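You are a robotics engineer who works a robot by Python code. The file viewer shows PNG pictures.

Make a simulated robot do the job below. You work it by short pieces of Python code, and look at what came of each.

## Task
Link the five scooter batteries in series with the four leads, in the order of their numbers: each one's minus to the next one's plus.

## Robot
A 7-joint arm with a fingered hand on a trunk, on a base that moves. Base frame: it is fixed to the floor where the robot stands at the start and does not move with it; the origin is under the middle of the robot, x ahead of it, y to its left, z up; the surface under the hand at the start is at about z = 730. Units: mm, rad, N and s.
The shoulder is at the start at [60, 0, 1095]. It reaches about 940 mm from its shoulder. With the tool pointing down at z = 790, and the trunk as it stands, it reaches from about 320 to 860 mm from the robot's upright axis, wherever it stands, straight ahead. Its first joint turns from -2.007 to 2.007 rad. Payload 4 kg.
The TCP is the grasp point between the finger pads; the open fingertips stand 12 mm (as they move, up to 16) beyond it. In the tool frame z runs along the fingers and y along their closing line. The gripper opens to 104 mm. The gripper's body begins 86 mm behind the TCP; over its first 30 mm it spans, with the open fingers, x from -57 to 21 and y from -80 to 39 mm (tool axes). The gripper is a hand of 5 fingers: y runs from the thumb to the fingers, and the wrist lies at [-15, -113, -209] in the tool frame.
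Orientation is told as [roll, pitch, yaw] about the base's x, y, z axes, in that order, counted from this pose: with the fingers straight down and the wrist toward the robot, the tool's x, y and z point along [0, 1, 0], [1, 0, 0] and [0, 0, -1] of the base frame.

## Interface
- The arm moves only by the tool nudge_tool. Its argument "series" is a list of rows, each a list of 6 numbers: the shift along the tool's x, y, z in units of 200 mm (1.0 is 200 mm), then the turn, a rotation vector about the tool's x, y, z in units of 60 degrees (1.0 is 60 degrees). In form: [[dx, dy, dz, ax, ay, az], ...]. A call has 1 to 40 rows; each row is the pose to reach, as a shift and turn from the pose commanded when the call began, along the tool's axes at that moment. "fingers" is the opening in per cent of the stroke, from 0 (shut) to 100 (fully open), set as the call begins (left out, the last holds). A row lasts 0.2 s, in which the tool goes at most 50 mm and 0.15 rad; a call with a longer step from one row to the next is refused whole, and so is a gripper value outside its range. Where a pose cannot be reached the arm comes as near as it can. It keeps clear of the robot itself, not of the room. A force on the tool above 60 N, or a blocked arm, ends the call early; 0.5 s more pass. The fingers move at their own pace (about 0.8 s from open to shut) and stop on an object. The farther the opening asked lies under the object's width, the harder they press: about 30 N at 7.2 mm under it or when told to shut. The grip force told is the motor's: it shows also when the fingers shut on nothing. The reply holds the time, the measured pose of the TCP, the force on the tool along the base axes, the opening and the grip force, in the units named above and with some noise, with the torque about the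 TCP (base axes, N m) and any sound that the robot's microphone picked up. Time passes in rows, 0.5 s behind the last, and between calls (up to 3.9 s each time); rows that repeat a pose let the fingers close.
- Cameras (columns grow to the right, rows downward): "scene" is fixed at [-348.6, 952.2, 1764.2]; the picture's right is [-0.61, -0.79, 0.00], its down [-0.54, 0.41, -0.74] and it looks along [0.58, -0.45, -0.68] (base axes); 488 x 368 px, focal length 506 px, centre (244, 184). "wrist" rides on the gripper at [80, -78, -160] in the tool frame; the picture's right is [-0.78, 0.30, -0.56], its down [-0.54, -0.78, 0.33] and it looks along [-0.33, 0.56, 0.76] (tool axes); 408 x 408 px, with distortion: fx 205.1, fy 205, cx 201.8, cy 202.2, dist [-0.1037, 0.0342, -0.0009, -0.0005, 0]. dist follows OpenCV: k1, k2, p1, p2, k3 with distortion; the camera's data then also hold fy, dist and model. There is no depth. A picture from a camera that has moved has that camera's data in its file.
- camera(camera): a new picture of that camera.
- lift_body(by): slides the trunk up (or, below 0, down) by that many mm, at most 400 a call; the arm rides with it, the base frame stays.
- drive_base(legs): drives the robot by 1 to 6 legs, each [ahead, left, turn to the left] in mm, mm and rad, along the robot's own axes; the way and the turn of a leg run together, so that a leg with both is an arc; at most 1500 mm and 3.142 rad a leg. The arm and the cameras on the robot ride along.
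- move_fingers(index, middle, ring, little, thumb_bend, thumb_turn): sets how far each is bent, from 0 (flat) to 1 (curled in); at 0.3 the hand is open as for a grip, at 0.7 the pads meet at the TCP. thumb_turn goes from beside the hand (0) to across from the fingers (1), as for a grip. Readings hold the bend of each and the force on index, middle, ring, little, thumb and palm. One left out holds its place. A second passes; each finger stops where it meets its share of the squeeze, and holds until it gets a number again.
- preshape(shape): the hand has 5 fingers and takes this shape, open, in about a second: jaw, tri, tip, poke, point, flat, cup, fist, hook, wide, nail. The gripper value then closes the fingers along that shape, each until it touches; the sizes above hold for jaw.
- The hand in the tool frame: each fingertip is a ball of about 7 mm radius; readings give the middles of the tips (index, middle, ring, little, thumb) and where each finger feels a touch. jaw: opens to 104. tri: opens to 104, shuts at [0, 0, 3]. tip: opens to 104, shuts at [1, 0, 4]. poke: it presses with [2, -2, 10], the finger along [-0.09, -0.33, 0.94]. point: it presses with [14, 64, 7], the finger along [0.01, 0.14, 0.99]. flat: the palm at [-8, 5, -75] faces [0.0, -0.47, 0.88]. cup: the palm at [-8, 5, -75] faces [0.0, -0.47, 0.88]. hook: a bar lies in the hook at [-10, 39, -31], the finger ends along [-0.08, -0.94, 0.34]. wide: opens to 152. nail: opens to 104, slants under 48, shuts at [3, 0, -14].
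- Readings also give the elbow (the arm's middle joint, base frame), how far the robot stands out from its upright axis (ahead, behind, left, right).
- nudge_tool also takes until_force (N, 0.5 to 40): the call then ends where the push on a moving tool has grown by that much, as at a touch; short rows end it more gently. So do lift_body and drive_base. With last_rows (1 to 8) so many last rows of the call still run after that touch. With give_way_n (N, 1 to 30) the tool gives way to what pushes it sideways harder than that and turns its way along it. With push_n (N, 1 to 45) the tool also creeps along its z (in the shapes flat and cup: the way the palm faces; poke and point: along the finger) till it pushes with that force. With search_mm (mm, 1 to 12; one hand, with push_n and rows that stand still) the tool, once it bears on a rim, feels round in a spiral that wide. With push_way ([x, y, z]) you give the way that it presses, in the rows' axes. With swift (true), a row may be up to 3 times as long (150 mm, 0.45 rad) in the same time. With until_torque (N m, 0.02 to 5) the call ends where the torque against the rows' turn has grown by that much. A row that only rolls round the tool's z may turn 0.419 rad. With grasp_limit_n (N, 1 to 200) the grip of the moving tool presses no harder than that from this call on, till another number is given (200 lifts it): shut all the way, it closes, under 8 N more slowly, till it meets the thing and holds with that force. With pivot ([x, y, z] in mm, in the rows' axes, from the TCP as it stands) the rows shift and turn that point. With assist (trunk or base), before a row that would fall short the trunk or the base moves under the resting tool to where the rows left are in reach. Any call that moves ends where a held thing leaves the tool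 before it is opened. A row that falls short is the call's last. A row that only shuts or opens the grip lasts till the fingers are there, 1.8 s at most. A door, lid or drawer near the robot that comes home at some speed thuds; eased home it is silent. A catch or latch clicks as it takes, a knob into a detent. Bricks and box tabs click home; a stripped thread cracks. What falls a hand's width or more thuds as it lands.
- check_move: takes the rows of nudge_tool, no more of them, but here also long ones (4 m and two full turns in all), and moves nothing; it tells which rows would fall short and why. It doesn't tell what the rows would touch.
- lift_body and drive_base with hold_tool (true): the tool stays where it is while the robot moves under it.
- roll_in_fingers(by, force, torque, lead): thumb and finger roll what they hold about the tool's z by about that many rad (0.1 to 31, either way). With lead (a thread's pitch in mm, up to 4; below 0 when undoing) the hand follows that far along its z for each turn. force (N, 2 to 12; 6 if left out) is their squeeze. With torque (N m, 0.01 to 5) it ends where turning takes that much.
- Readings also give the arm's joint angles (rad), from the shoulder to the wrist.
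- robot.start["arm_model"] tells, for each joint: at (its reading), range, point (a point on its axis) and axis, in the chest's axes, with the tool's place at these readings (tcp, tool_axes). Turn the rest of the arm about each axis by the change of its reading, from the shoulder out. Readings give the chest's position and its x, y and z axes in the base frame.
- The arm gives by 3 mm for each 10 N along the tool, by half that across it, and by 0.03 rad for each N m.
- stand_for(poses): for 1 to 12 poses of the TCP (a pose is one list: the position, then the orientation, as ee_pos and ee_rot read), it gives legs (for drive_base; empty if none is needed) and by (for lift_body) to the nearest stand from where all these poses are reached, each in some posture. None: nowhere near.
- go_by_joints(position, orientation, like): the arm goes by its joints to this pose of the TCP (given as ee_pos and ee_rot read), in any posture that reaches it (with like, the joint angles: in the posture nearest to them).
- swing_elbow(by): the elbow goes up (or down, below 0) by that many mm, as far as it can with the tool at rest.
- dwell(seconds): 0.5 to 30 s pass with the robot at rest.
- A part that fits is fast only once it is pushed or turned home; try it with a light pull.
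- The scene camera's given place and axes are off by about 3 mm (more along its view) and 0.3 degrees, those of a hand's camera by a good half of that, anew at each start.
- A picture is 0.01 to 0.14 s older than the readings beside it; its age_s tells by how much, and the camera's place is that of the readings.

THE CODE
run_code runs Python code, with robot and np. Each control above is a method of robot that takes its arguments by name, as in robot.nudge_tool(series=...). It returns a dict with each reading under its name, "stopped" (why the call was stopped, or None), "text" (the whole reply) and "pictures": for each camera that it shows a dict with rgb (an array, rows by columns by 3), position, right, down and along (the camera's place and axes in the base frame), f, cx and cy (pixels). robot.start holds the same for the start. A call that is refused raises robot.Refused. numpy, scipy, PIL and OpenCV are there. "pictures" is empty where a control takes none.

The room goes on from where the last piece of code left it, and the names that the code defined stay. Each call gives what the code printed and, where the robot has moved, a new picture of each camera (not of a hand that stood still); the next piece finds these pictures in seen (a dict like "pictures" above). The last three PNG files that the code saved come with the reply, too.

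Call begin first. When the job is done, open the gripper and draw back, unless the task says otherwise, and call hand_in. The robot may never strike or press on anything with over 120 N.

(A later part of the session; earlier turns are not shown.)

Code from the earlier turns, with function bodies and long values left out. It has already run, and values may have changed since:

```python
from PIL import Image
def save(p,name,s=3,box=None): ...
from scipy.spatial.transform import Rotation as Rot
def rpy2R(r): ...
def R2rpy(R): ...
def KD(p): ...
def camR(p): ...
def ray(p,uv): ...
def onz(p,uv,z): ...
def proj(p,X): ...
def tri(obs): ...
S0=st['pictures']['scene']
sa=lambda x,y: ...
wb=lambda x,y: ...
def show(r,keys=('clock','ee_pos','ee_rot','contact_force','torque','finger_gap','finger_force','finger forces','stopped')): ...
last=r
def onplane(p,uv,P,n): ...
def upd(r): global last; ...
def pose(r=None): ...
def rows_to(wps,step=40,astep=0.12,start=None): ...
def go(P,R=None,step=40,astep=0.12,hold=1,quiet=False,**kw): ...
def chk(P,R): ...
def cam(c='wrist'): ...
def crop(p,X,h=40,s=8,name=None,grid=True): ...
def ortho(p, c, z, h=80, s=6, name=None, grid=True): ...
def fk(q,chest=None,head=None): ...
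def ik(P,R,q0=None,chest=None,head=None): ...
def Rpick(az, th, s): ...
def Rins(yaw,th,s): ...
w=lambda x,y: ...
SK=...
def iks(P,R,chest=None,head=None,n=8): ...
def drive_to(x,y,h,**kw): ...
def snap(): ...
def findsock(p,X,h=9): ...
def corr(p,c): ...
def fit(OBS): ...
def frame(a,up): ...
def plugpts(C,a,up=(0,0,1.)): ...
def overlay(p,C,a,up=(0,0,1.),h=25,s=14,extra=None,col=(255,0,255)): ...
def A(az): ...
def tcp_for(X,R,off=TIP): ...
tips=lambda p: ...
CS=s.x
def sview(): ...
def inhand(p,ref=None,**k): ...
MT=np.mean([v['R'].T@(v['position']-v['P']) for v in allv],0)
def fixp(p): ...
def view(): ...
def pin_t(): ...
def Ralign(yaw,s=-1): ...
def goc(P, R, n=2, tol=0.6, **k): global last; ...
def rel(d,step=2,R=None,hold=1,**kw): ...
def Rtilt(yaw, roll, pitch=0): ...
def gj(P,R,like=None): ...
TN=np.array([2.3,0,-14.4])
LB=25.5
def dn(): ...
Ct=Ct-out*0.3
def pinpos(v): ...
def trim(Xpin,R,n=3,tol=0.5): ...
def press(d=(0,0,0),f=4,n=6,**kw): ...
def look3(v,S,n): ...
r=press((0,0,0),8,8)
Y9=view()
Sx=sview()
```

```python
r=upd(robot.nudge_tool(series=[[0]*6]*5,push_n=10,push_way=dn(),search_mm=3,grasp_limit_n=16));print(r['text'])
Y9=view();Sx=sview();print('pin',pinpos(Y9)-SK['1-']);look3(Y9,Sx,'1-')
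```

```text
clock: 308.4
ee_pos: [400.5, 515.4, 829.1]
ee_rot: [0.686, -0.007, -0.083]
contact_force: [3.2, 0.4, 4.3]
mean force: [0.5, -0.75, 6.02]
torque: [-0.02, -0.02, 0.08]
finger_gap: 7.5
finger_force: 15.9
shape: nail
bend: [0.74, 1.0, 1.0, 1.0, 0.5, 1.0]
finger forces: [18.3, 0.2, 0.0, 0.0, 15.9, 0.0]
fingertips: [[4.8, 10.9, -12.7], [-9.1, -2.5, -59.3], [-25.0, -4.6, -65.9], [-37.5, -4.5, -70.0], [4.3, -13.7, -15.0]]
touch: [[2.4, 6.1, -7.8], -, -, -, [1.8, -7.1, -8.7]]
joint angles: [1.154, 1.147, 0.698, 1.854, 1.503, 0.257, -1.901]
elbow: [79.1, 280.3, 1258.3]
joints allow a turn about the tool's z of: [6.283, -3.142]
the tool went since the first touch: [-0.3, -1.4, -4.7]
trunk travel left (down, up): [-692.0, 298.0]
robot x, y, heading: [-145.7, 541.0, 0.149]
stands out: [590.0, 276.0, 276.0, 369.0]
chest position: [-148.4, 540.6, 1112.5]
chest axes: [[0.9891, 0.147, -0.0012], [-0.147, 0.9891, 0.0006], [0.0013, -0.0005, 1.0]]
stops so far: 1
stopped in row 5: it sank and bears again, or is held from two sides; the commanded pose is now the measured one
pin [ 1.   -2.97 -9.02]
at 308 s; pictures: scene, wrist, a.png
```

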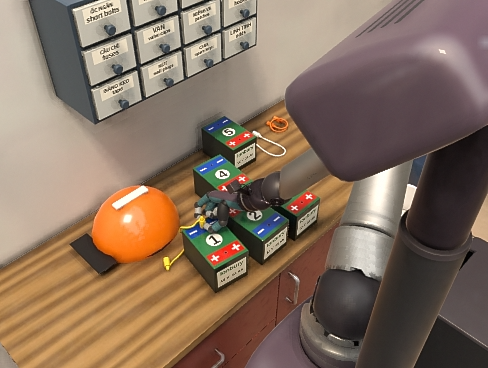

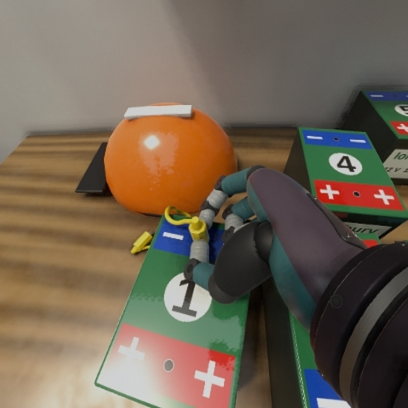

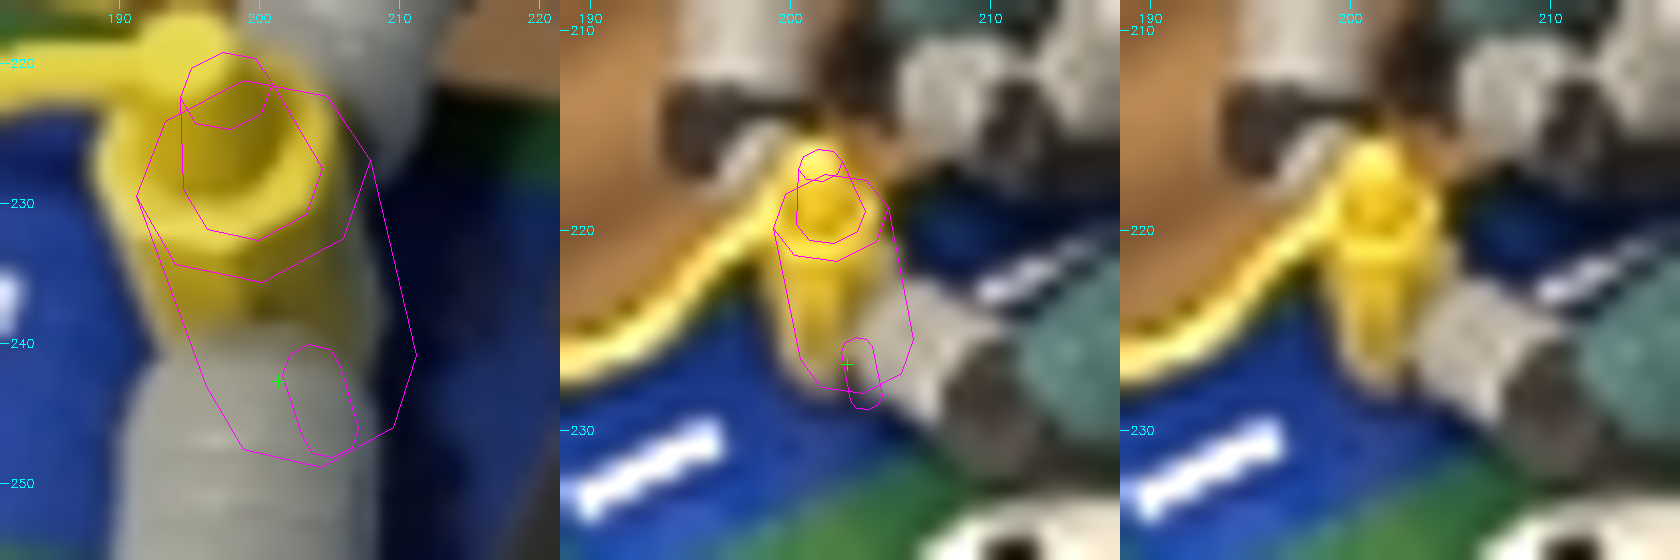

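```python
X,e=tri([(Y9,(196.7,225.3)),(Sx,(201.6,218.9))]);print(X-SK['1-'],e)
r=upd(robot.dwell(seconds=0.5));show(r);print(r.get('mean force'))
vs=[]
Y9=view();Sx=sview()
X,e=tri([(Y9,(196.7,225.3)),(Sx,(201.6,218.9))]);print(X-SK['1-'],e)
up=np.array([0,0,-1.])
Image.fromarray(np.vstack([np.hstack([overlay(Sx,SK['1-']+[0,0,LB/2+d],up,(1,0,0),h=14,s=16) for d in (0,4,8)]),np.hstack([overlay(Y9,SK['1-']+[0,0,LB/2+d],up,(1,0,0),h=28,s=8) for d in (0,4,8)])])).save('a.png')
```

```text
[ 0.61  2.15 29.93] [0.6, 0.6]
clock:308.9 | ee_pos:[399.9, 514.1, 828.9] | ee_rot:[0.686, -0.004, -0.086] | contact_force:[3.5, -0.7, 2.2] | torque:[0.03, -0.01, 0.02] | finger_gap:7.6 | finger_force:15.4 | finger forces:[15.6, 0.0, 0.0, 0.0, 13.3, 0.1] | stopped:None
[2.74, -0.81, 2.96]
[ 1.01  1.5  28.66] [0.1, 0.1]
at 309 s; pictures: scene, wrist, a.png
```

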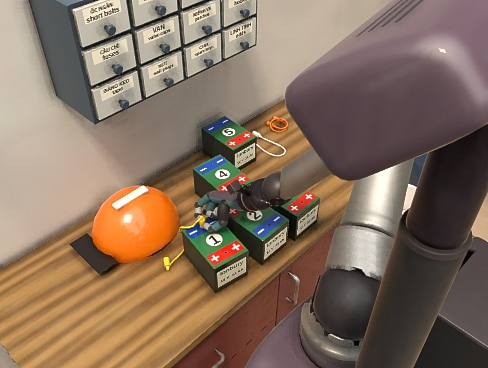

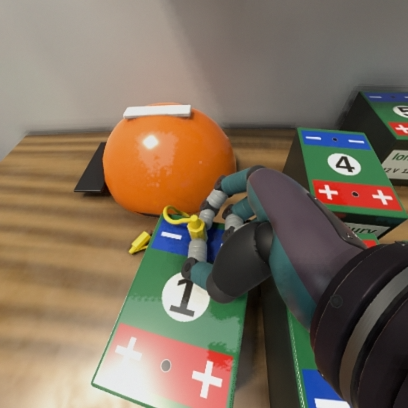

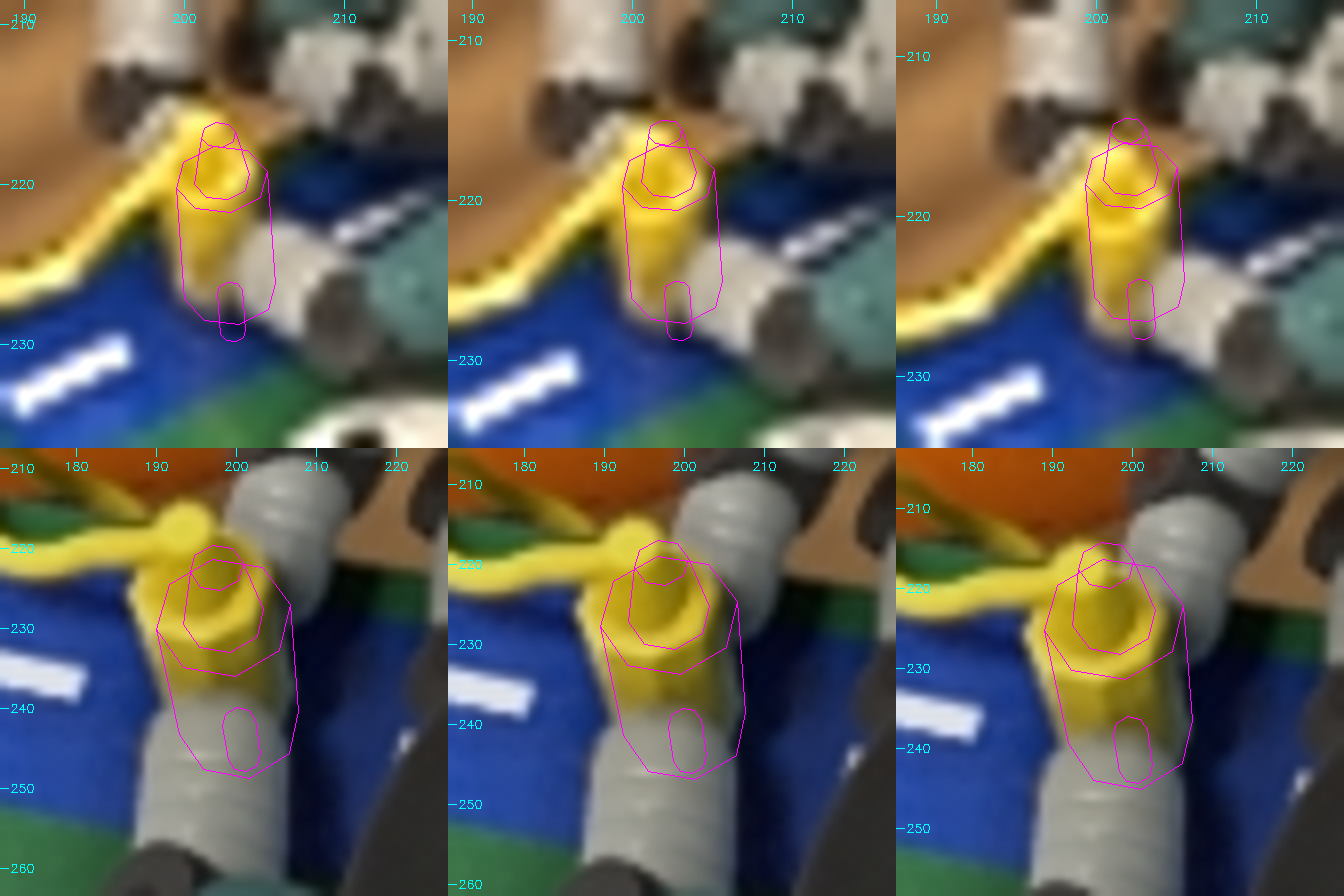

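```python
r=upd(robot.nudge_tool(series=[[0]*6]*3,fingers=32));show(r)
Y9=view();Sx=sview()
a=np.hstack([overlay(Sx,SK['1-']+[0,0,LB/2+4],up,(1,0,0),h=14,s=16),overlay(Y9,SK['1-']+[0,0,LB/2+4],up,(1,0,0),h=28,s=8)])
rel([-3,-30,30],10)
Y9=view();Sx=sview()
b=np.hstack([overlay(Sx,SK['1-']+[0,0,LB/2+4],up,(1,0,0),h=14,s=16),overlay(Y9,SK['1-']+[0,0,LB/2+4],up,(1,0,0),h=28,s=8)])
c=np.hstack([crop(Sx,SK['1-']+[0,0,LB/2+4],14,16),crop(Y9,SK['1-']+[0,0,LB/2+4],28,8)])
Image.fromarray(np.vstack([a,b,c])).save('a.png')
```

```text
clock:310.5 | ee_pos:[398.4, 515.0, 826.6] | ee_rot:[0.687, -0.003, -0.086] | contact_force:[-0.3, 1.0, 1.1] | torque:[-0.06, -0.02, -0.03] | finger_gap:33.3 | finger_force:0.1 | finger forces:[0.0, 0.0, 1.4, 0.0, 0.0, 0.0] | stopped:None
clock:311.9 | ee_pos:[395.1, 484.6, 857.5] | ee_rot:[0.687, -0.003, -0.086] | contact_force:[0.1, 0.4, 0.1] | torque:[-0.02, -0.01, -0.01] | finger_gap:33.0 | finger_force:0.1 | finger forces:[0.0, 0.0, 0.0, 0.0, 0.0, 0.0] | stopped:None
at 312 s; pictures: scene, wrist, a.png
```

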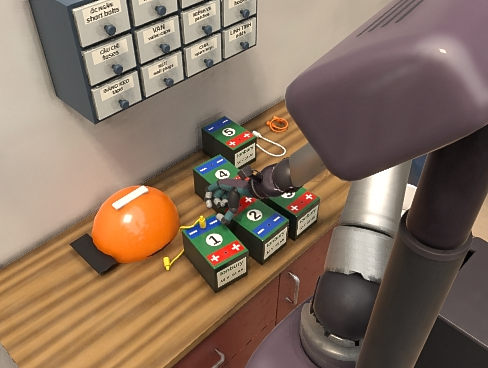

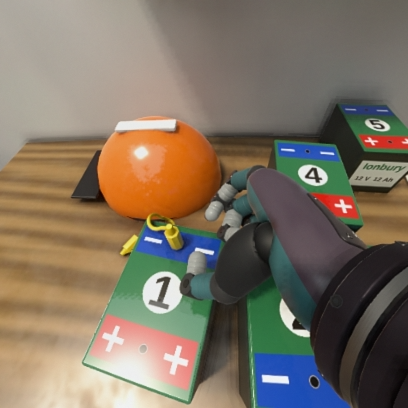

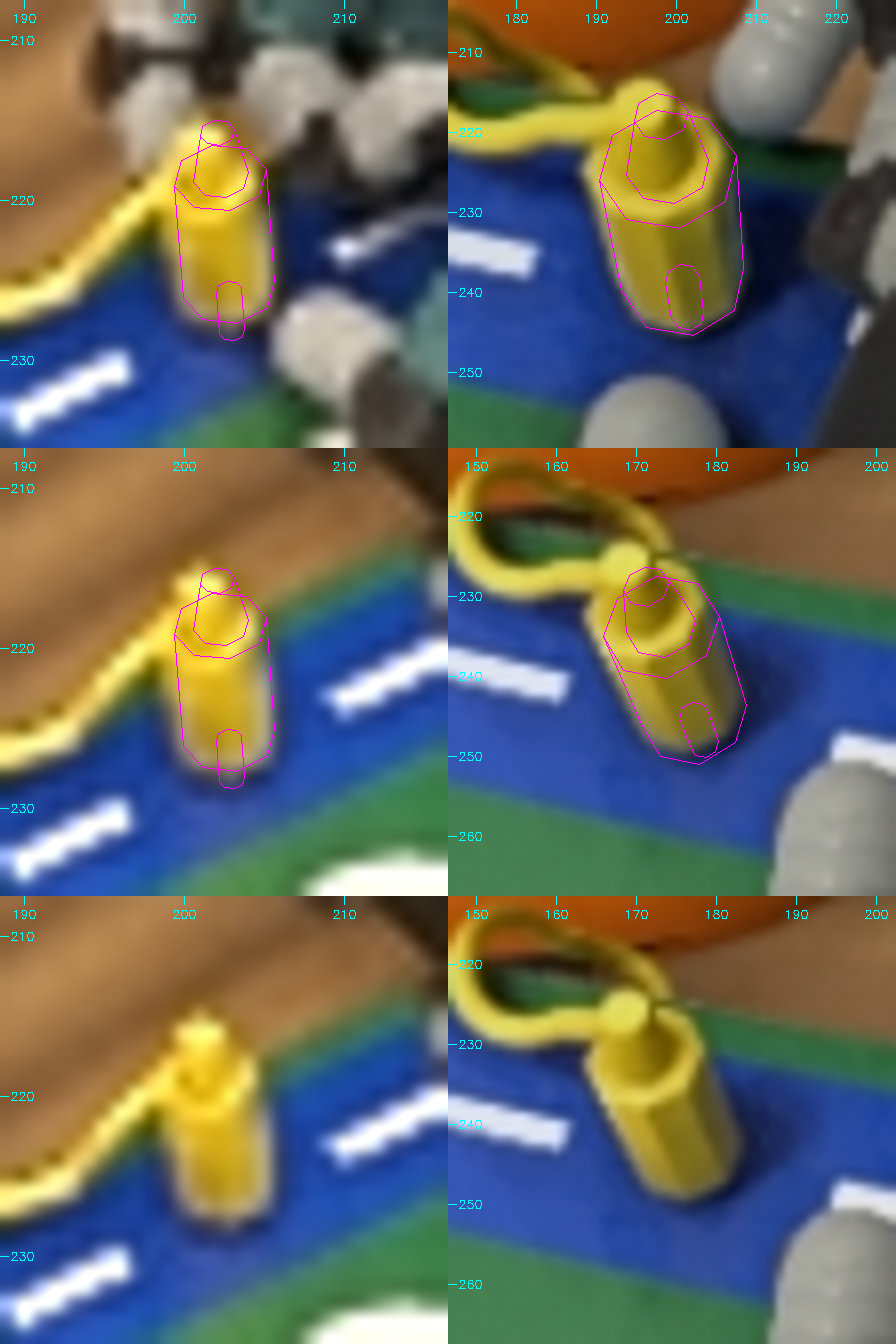

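```python
go([390,490,920],rpy2R([0.3,0,-0.1]),quiet=True)
upd(robot.preshape(shape='tip'));upd(robot.nudge_tool(series=[[0]*6]*2,fingers=28))
go([380,500,930],rpy2R([-0.3,0,0.2]),quiet=True)
go([390,470,885],rpy2R([-0.9,0,0.5]),hold=3);print(last['joint angles'],last['elbow'])
Y1=view()
Image.fromarray(np.hstack([crop(Y1,SK['1-']+[0,0,15],25,12),overlay(Y1,SK['1-']+[0,0,LB/2+4],up,(1,0,0),h=25,s=12,extra=[SK['1-']])])).save('a.png')
```

```text
clock:320.5 | ee_pos:[392.0, 468.7, 884.7] | ee_rot:[-0.903, 0.004, 0.502] | contact_force:[0.5, -1.3, -0.2] | torque:[-0.01, 0.04, -0.02] | finger_gap:30.8 | finger_force:0.0 | finger forces:[0.0, 0.1, 0.0, 0.0, 0.0, 0.1] | stopped:None
[0.663, 0.852, 0.565, 2.199, 0.424, -1.011, -1.653] [140.8, 419.6, 1347.2]
at 320 s; pictures: scene, wrist, a.png
```

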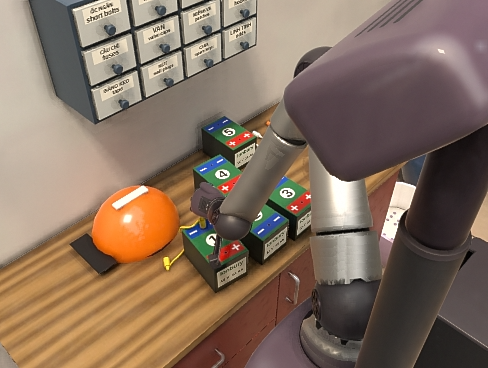

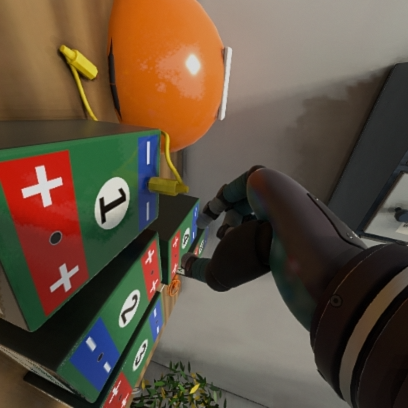

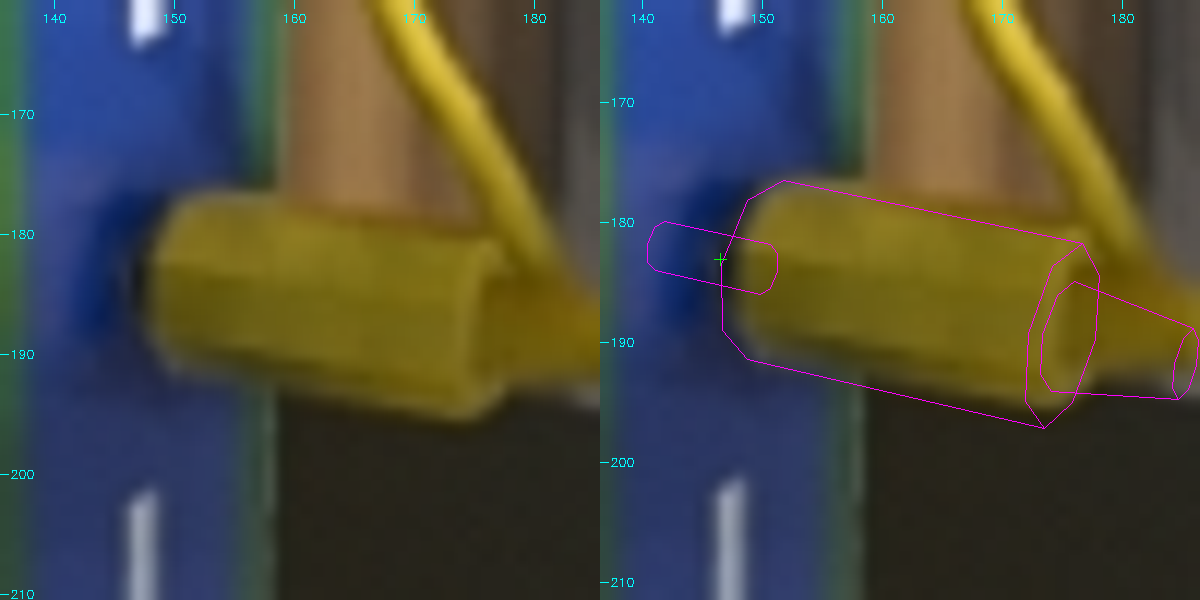

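```python
go([392,490,920],rpy2R([-0.3,0,0.3]),quiet=True)
Rh=rpy2R([0.25,0,0.0])
go(tcp_for(SK['1-']+[0,1,60],Rh),Rh,quiet=True,hold=2)
def avgpose(n=3):
    Ps=[];Rs=[]
    for i in range(n):
        r=upd(robot.dwell(seconds=0.5)); v=view(); Ps+= [v['P'],np.array(r['ee_pos'])]; Rs+=[v['R'],rpy2R(r['ee_rot'])]
    return np.mean(Ps,0),Rot.from_matrix(Rs).mean().as_matrix()
def goa(P,R,n=2,step=10,hold=1,**kw):
    st_=avgpose(n); rows=rows_to([(P,R)],step=step,start=st_)
    r=upd(robot.nudge_tool(series=rows+[rows[-1]]*hold,**kw)); show(r); return r
goa(tcp_for(SK['1-']+[0.3,0.8,21],Rh),Rh,step=6)
Y2=view();print(tips(Y2)-SK['1-'])
r=upd(robot.nudge_tool(series=[[0]*6]*6,fingers=0,grasp_limit_n=25));show(r);print(r['fingertips'])
Y3=view();Sx=sview()
Image.fromarray(np.hstack([crop(Y2,SK['1-']+[0,0,20],28,10),crop(Y3,SK['1-']+[0,0,20],28,10),crop(Sx,SK['1-']+[0,0,20],14,20)])).save('a.png')
```

```text
clock:327.0 | ee_pos:[396.2, 512.0, 850.8] | ee_rot:[0.25, 0.005, 0.003] | contact_force:[-0.3, -0.3, -0.4] | torque:[-0.01, 0.04, -0.03] | finger_gap:30.8 | finger_force:0.0 | finger forces:[0.1, 0.0, 0.0, 0.0, 0.0, 0.0] | stopped:None
[[ 21.37   2.92  20.11]
 [-22.53   2.32  20.12]]
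clock:329.1 | ee_pos:[396.4, 512.3, 850.7] | ee_rot:[0.25, 0.003, 0.003] | contact_force:[1.0, 0.4, 0.4] | torque:[-0.02, -0.04, 0.0] | finger_gap:10.3 | finger_force:25.3 | finger forces:[24.5, 0.0, 0.1, 0.0, 23.1, 0.0] | stopped:None
[[0.7, 11.9, 3.3], [-7.3, -3.7, -54.2], [-24.2, -7.0, -62.5], [-35.8, -8.0, -67.8], [-0.9, -10.5, 2.1]]
at 329 s; pictures: scene, wrist, a.png
```

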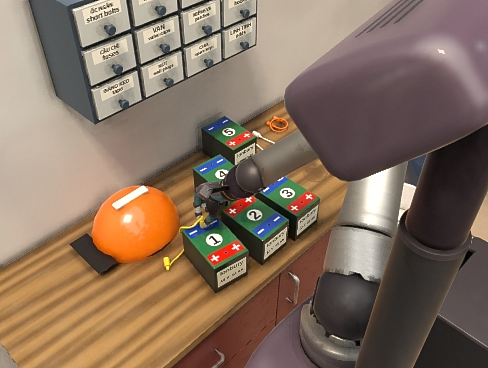

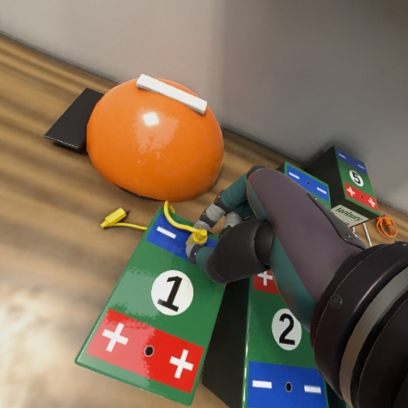

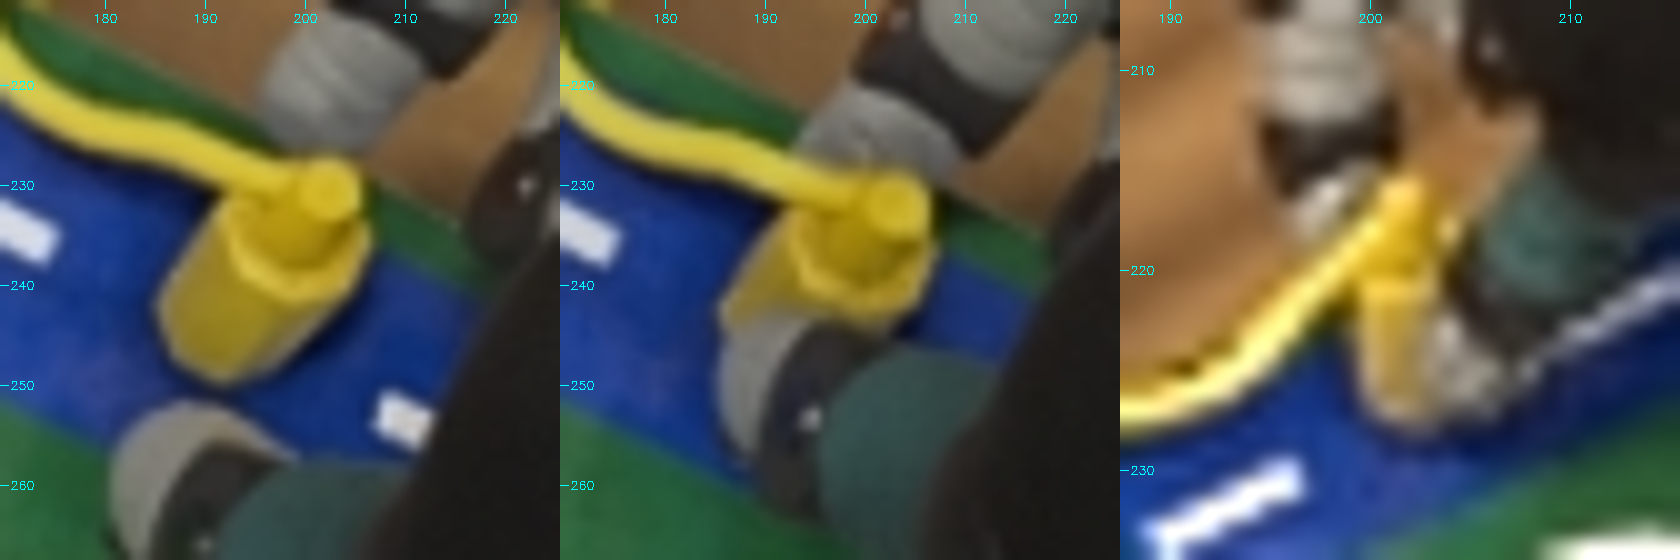

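```python
def sounds(r): return [l for l in r['text'].split('\n') if any(k in l.lower() for k in ('sound','heard','click','thud','microphone'))]
def step(d,hold=2,**kw):
    R=pose()[1]; row=[float(t) for t in R.T@np.array(d,float)/200]+[0,0,0]
    r=upd(robot.nudge_tool(series=[row]*(1+hold),**kw)); print(r['ee_pos'],r.get('mean force'),r['finger_force'],r['finger_gap'],sounds(r),r['stopped']); return r
for i in range(9):
    r=step([0,0,-1.6])
    if r['mean force'][2]>22 or sounds(r) or r['stopped']: break
Y3=view();Sx=sview()
Image.fromarray(np.hstack([crop(Y3,SK['1-']+[0,0,20],28,10),crop(Sx,SK['1-']+[0,0,20],14,20)])).save('a.png')
```

```text
[396.3, 512.0, 850.6] [1.54, 0.58, 1.11] 24.5 10.3 [] None
[398.1, 511.0, 850.3] [1.42, 0.33, 5.73] 24.8 10.3 [] None
[397.9, 511.2, 850.1] [2.16, 0.16, 8.13] 25.5 10.1 [] None
[396.7, 511.7, 847.9] [0.9, -0.16, 10.13] 25.6 10.1 [] None
[397.4, 510.6, 847.3] [1.86, -0.95, 11.85] 25.5 10.2 [] None
[397.1, 510.4, 844.4] [1.09, -0.16, 10.0] 25.0 10.2 ['heard: snap'] None
at 334 s; pictures: scene, wrist, a.png
```

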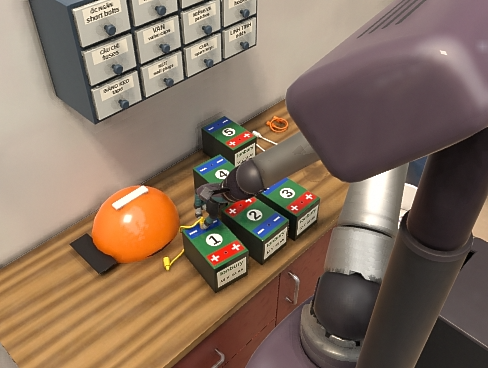

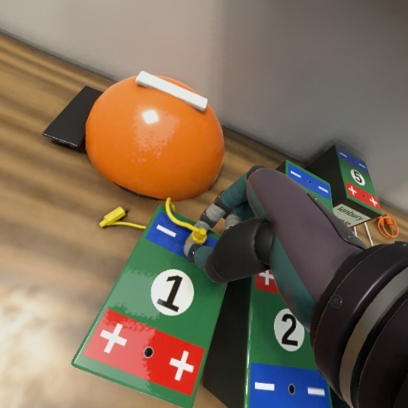

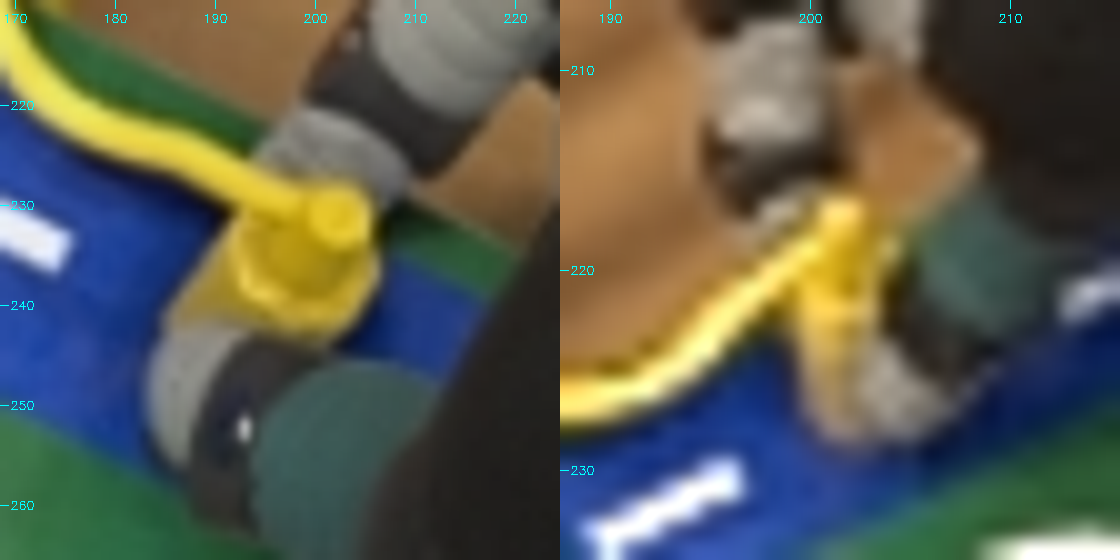

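```python
def finish():
    for i in range(3):
        r=step([0,0,-1.2])
        if r['mean force'][2]>14: break
    f=r['mean force'][2]
    r=step([0,0,f*0.3])
    for i in range(4):
        f=r['mean force'][2]
        if f<-2.2: break
        r=step([0,0,min(1.0,max(0.5,(f+3)*0.3))])
    r=step([0,0,-1.6])
    r=upd(robot.nudge_tool(series=[[0]*6]*3,fingers=34));show(r);print(sounds(r))
finish()
rel([0,-8,50],10)
go([385,600,900],rpy2R([0,0,0.1]),hold=3)
Y1=view();Sx=sview()
Image.fromarray(np.hstack([ortho(Y1,(400,620),737,80,4),ortho(Sx,(400,620),737,80,4)])).save('a.png')
```

```text
[397.1, 510.5, 844.1] [0.85, -1.65, 13.39] 24.9 10.2 [] None
[397.1, 510.6, 843.9] [0.76, -1.99, 15.6] 25.0 10.2 [] None
[397.1, 510.6, 844.5] [1.02, -1.02, 8.21] 25.2 10.1 [] None
[397.0, 510.6, 844.7] [1.19, -0.6, 4.74] 25.2 10.1 [] None
[397.0, 510.7, 844.9] [1.42, -1.22, 2.98] 25.2 10.1 [] None
[396.8, 511.1, 846.2] [2.58, 0.04, 0.17] 25.3 10.1 [] None
[397.0, 511.2, 846.3] [0.6, -0.44, 0.42] 25.3 10.1 [] None
[397.1, 511.4, 846.3] [0.61, 0.82, 0.02] 24.9 10.6 [] None
clock:340.8 | ee_pos:[397.9, 512.6, 845.4] | ee_rot:[0.249, 0.003, 0.002] | contact_force:[0.3, 0.1, 0.8] | torque:[-0.03, -0.02, 0.01] | finger_gap:34.6 | finger_force:0.0 | finger forces:[0.1, 0.0, 0.1, 0.0, 0.0, 0.0] | stopped:None
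[]
clock:342.5 | ee_pos:[397.0, 503.5, 896.7] | ee_rot:[0.247, 0.004, 0.003] | contact_force:[-0.1, 0.0, 0.8] | torque:[0.04, -0.02, 0.0] | finger_gap:34.6 | finger_force:0.1 | finger forces:[0.1, 0.0, 0.1, 0.1, 0.1, 0.0] | stopped:None
clock:343.8 | ee_pos:[382.1, 599.8, 897.7] | ee_rot:[-0.001, -0.005, 0.098] | contact_force:[0.0, 0.9, 0.9] | torque:[-0.02, 0.05, 0.01] | finger_gap:34.6 | finger_force:0.1 | finger forces:[0.1, 0.0, 0.1, 0.1, 0.0, 0.0] | stopped:None
at 344 s; pictures: scene, wrist, a.png
```

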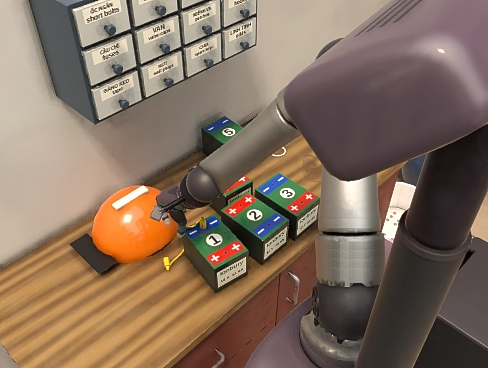

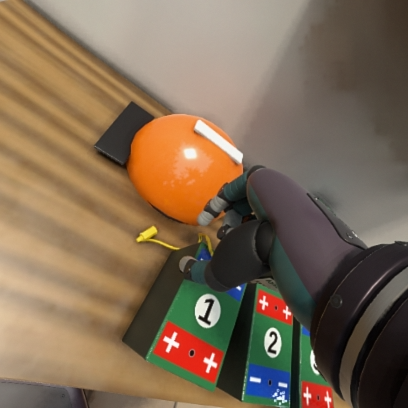

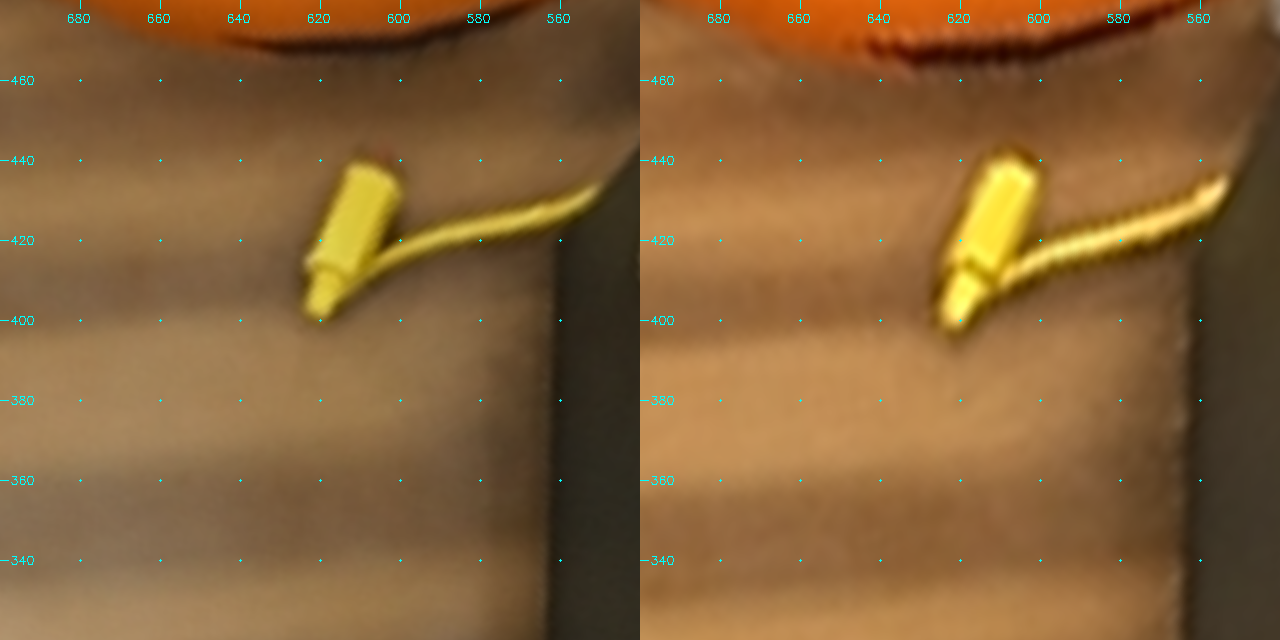

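```python
# helmet top from the stripe's ends
print(tri([(corr(S0,CS),(113,205)),(Y1,(198,124))]),tri([(corr(S0,CS),(146,188)),(Y1,(241,158))]))
th2=np.radians(63)
az=-20;C=np.array([424,612,737.]);Rp=Rpick(np.radians(az),th2,1)
Pp=tcp_for(C,Rp,TN)
q,e=ik(Pp,Rp,[-0.5,1,-0.3,1.5,0,0.8,1.5]);print(q,e,fk(q)[2]);print('cam',Pp+Rp@MT)
for x,y,z in [(24,45,-60),(0,47,-50),(-58,41,-80),(-58,41,-129),(24,41,-100),(24,-68,-100),(24,-52,-60)]: print((x,y,z),Pp+Rp@[x,y,z])
Ri=Rins(np.radians(65),th2,1);Pi=tcp_for(SK['2+']+[0,0,19],Ri,TN)
for q in iks(Pi,Ri,n=4): print(q,fk(q)[2][[3,5]])
print('cam',Pi+Ri@MT)
print(last['joint angles'])
```

```text
(array([586.47, 661.77, 842.05]), [0.3, 0.3]) (array([566.11, 574.21, 867.52]), [0.8, 0.8])
[-0.79  1.5  -0.8   1.37  0.17  0.76  2.6 ] 0.007018604847387304 [[ -89.53  549.37 1012.32]
 [ -89.55  549.38 1112.32]
 [ -27.48  633.67 1119.88]
 [ 117.38  830.51 1137.66]
 [ 196.72  806.06 1062.45]
 [ 365.28  754.2   902.73]
 [ 374.74  705.9   852.89]]
cam [454.09 686.34 903.64]
(24, 45, -60) [407.32 570.18 787.48]
(0, 47, -50) [390.81 574.06 767.68]
(-58, 41, -80) [331.5  602.03 768.07]
(-58, 41, -129) [310.6  609.64 811.73]
(24, 41, -100) [391.63 580.15 823.12]
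(24, -68, -100) [428.91 682.58 823.12]
(24, -52, -60) [440.5  661.33 787.48]
[ 0.39  1.07 -0.36  1.97 -0.78 -1.32 -0.94] [[ 208.55  474.32 1279.78]
 [ 204.95  357.06  950.08]]
[ 0.21  1.15 -0.57  1.97 -0.68 -1.44 -0.8 ] [[ 230.05  529.28 1253.7 ]
 [ 204.97  357.05  950.09]]
[1.47 1.34 0.83 1.97 2.19 0.47 1.36] [[  -5.76  219.3  1193.21]
 [ 204.97  356.99  950.1 ]]
[ 1.1   1.08  0.4   1.97 -0.98 -0.84 -1.38] [[  91.18  298.04 1275.71]
 [ 204.95  357.09  950.07]]
cam [218.25 387.7  843.44]
[0.761, 0.74, 0.82, 2.061, 1.134, -0.421, -1.459]
at 344 s; pictures: none, as the robot has not moved
```

```python
go([370,620,930],rpy2R([0,0,-0.5]),quiet=True)
upd(robot.preshape(shape='nail'));upd(robot.nudge_tool(series=[[0]*6]*2,fingers=22))
def lean(R,az,deg): return Rot.from_rotvec(A(az)*np.radians(deg)).as_matrix()@R
Rp=lean(Rpick(np.radians(az),np.radians(66),1),az,-4); print((Rp@[0,0,-100]), R2rpy(Rp))
gj(tcp_for(C+[-20,20,190],Rp,TN),Rp,[-0.6,1,-0.6,1.6,0.2,0.7,2.4])
Y2=goc(tcp_for(C+[0,3,40],Rp,TN),Rp,step=15,hold=2,n=0,until_force=4);print(last['joint angles'],last['elbow'])
Image.fromarray(np.hstack([ortho(Y2,(420,610),737,40,7),overlay(Y2,C,A(az),h=35,s=8,extra=tips(Y2)-[0,0,40])])).save('a.png')
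```

```text
[-36.04  19.9   91.13] [ 0.42 -0.07 -1.92]
ik [-0.88  1.05 -0.84  1.53 -0.08  1.04  2.5 ] 0.0023377789389998475
clock:354.1 | ee_pos:[408.3, 630.1, 912.2] | ee_rot:[0.418, -0.067, -1.921] | contact_force:[0.3, 0.5, 0.6] | torque:[0.01, 0.02, 0.0] | finger_gap:22.3 | finger_force:0.0 | finger forces:[0.1, 0.0, 0.1, 0.0, 0.0, 0.1] | stopped:None
[-0.888, 1.063, -0.869, 1.538, -0.045, 1.031, 2.482] [66.5, 811.4, 1281.7]
err [ 2.15 -0.05  0.41]
[-0.759, 1.384, -0.752, 1.386, 0.031, 0.873, 2.59] [120.6, 820.6, 1177.2]
at 361 s; pictures: scene, wrist, a.png
```

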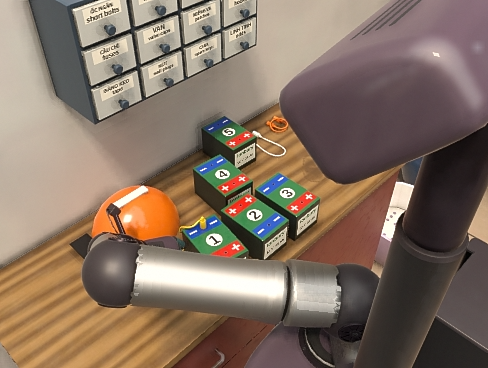

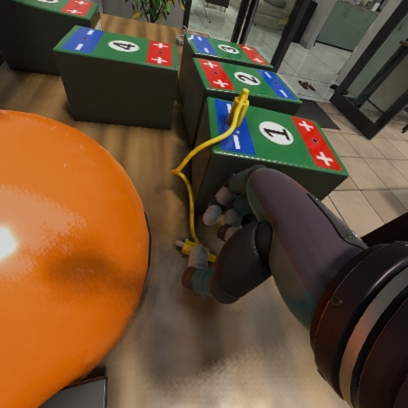

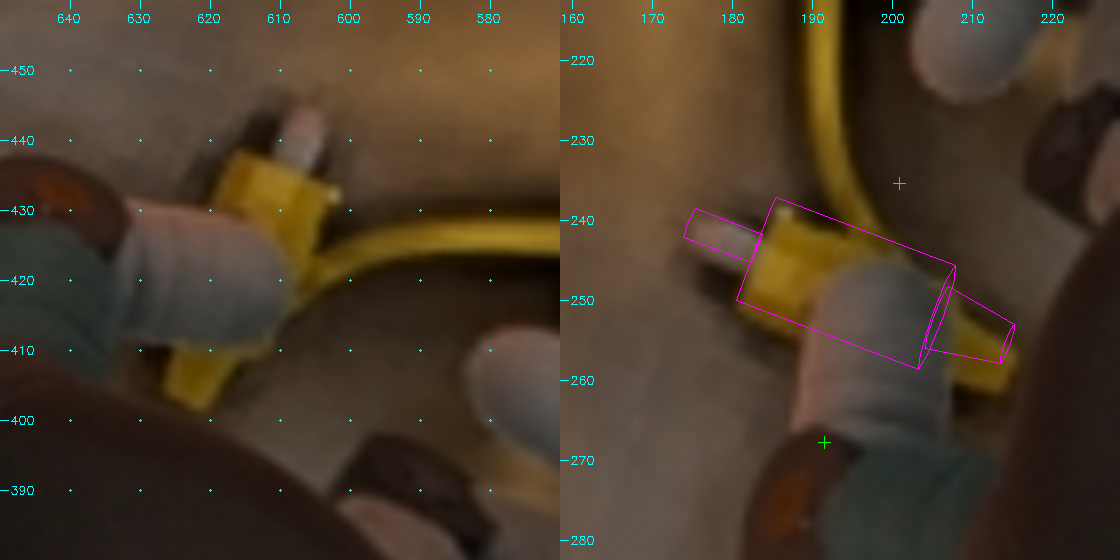

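```python
az=-23;C=np.array([423,614.5,737.]);Rp=lean(Rpick(np.radians(az),np.radians(66),1),az,-3)
upd(robot.nudge_tool(series=[[0]*6]*2,fingers=26))
goa(tcp_for(C+[0,0,14],Rp,TN),Rp,step=5,until_force=3)
r=rel([0,0,-18],1.5,until_force=2.5)
Y4=view();print(tips(Y4))
Image.fromarray(np.hstack([crop(Y4,C,35,8),overlay(Y4,C,A(az),h=35,s=8,extra=tips(Y4))])).save('a.png')
```

```text
clock:364.6 | ee_pos:[425.3, 611.9, 737.2] | ee_rot:[0.419, -0.061, -1.97] | contact_force:[0.4, 0.4, 0.1] | torque:[-0.01, -0.01, 0.01] | finger_gap:26.0 | finger_force:0.0 | finger forces:[0.0, 0.1, 0.0, 0.0, 0.0, 0.0] | stopped:None
clock:367.3 | ee_pos:[428.0, 612.2, 726.3] | ee_rot:[0.419, -0.061, -1.97] | contact_force:[-0.2, -1.3, 1.1] | torque:[-0.01, 0.0, 0.02] | finger_gap:26.9 | finger_force:0.0 | finger forces:[0.0, 0.0, 0.1, 0.1, 0.4, 0.0] | stopped:stopped in row 11: the force on the tool changed by as much as was asked; the commanded pose now lies on the row's line, as far along as the tool got
[[416.62 592.69 739.69]
 [431.58 633.42 739.12]]
at 367 s; pictures: scene, wrist, a.png
```

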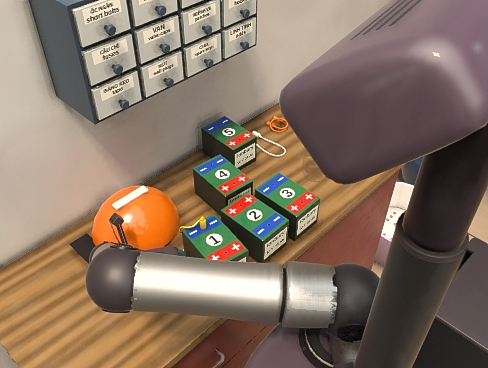

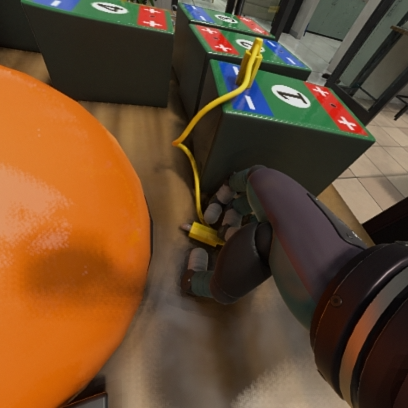

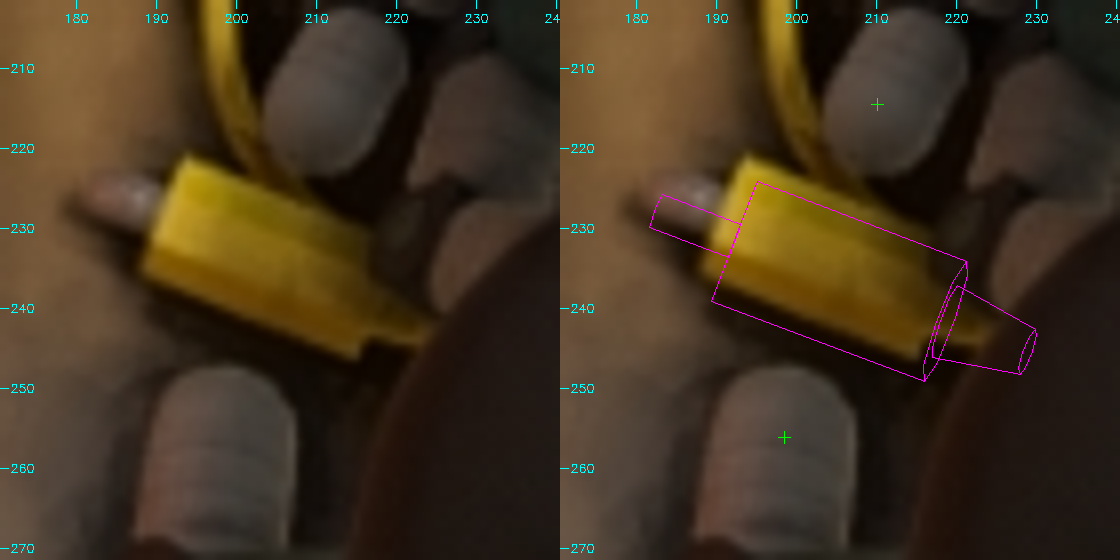

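```python
r=upd(robot.nudge_tool(series=[[0]*6]*8,fingers=0,grasp_limit_n=6,push_n=3,push_way=dn()));show(r);print(r['fingertips'])
Y5=view();print(tips(Y5))
rel([-8,12,22],6,hold=2);print(last['fingertips'])
Y6=view()
Image.fromarray(np.hstack([crop(Y5,(205,235),30,10),crop(Y6,(205,235),30,10)])).save('a.png')
```

```text
clock:370.4 | ee_pos:[428.2, 612.1, 726.6] | ee_rot:[0.421, -0.061, -1.97] | contact_force:[1.7, 1.5, 2.9] | torque:[-0.01, 0.0, 0.03] | finger_gap:5.5 | finger_force:5.8 | finger forces:[9.5, 0.1, 0.1, 0.1, 11.9, 0.1] | stopped:None
[[3.6, 9.4, -12.8], [-8.5, -1.7, -57.8], [-24.7, -4.2, -65.4], [-36.7, -6.4, -70.1], [3.5, -15.1, -13.9]]
[[422.34 603.64 740.06]
 [431.34 626.45 739.6 ]]
clock:372.2 | ee_pos:[418.9, 623.7, 747.0] | ee_rot:[0.421, -0.061, -1.97] | contact_force:[0.3, -0.3, -0.2] | torque:[0.01, -0.01, -0.03] | finger_gap:5.4 | finger_force:3.0 | finger forces:[8.4, 0.1, 0.0, 0.0, 8.4, 0.1] | stopped:None
[[4.2, 8.6, -10.5], [-8.4, -3.0, -53.8], [-24.8, -5.6, -61.8], [-35.8, -6.4, -66.4], [3.5, -15.1, -13.9]]
at 372 s; pictures: scene, wrist, a.png
```

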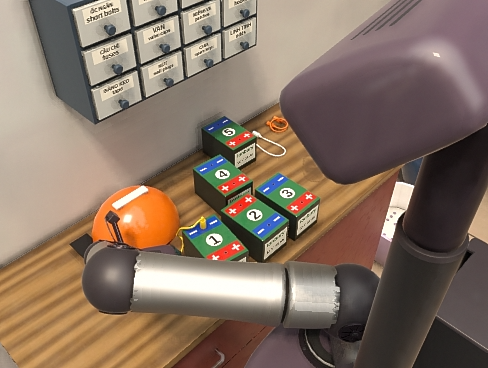

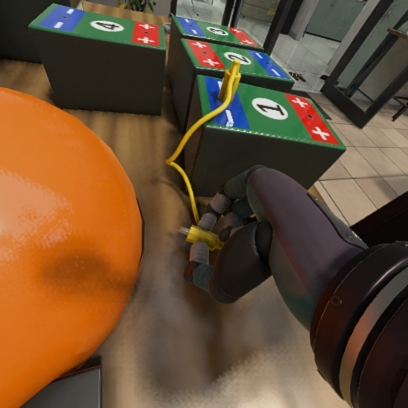

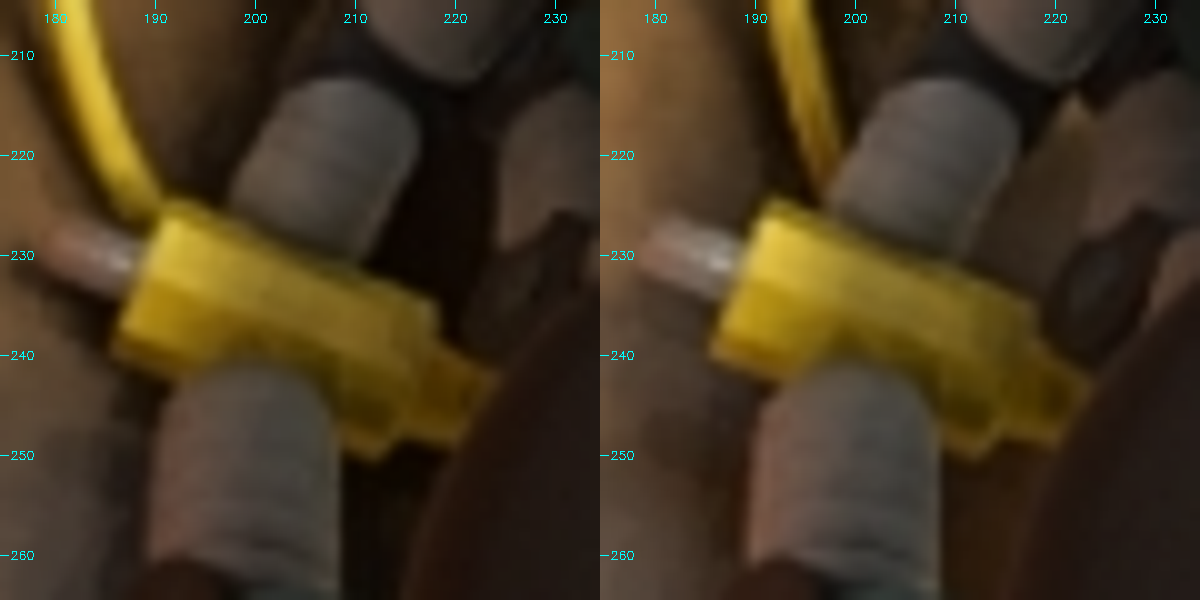

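```python
def Rtd(azd,thd=90,s=1): return Rpick(np.radians(azd),np.radians(thd),s)
go(tcp_for([385,645,785],Rtd(-10,75),TN),Rtd(-10,75),step=12,quiet=True)
for a_ in (50,110,170):
    go(tcp_for([345,655,790],Rtd(a_,85),TN),Rtd(a_,85),step=12,quiet=True,hold=0);print(last['joint angles'],last['elbow'],last['finger_gap'])
R2=Rtd(210,85)
go(tcp_for([325,660,780],R2,TN),R2,step=12,hold=2);print(last['joint angles'],last['elbow'],last['P'] if 'P' in last else '', tcp_for([325,660,740],R2,TN)+R2@MT)
```

```text
[-0.92, 1.131, -0.726, 1.997, -0.394, -0.04, 1.885] [62.9, 828.6, 1261.8] 5.4
[-0.808, 1.34, -0.984, 2.049, -0.74, -1.052, 1.344] [103.9, 829.1, 1189.2] 5.4
[-0.595, 1.504, -1.119, 1.681, -1.18, -1.635, 0.771] [165.8, 786.6, 1136.9] 5.5
clock:382.2 | ee_pos:[327.5, 661.3, 765.5] | ee_rot:[0.087, 0.004, 2.092] | contact_force:[-0.2, -0.2, 1.1] | torque:[0.03, 0.02, 0.02] | finger_gap:5.5 | finger_force:3.4 | finger forces:[7.8, 0.0, 0.0, 0.0, 7.8, 0.0] | stopped:None
[-0.611, 1.63, -1.201, 1.452, -1.412, -1.829, 0.36] [161.6, 790.3, 1101.3]  [308.73 558.06 893.44]
at 382 s; pictures: scene, wrist
```

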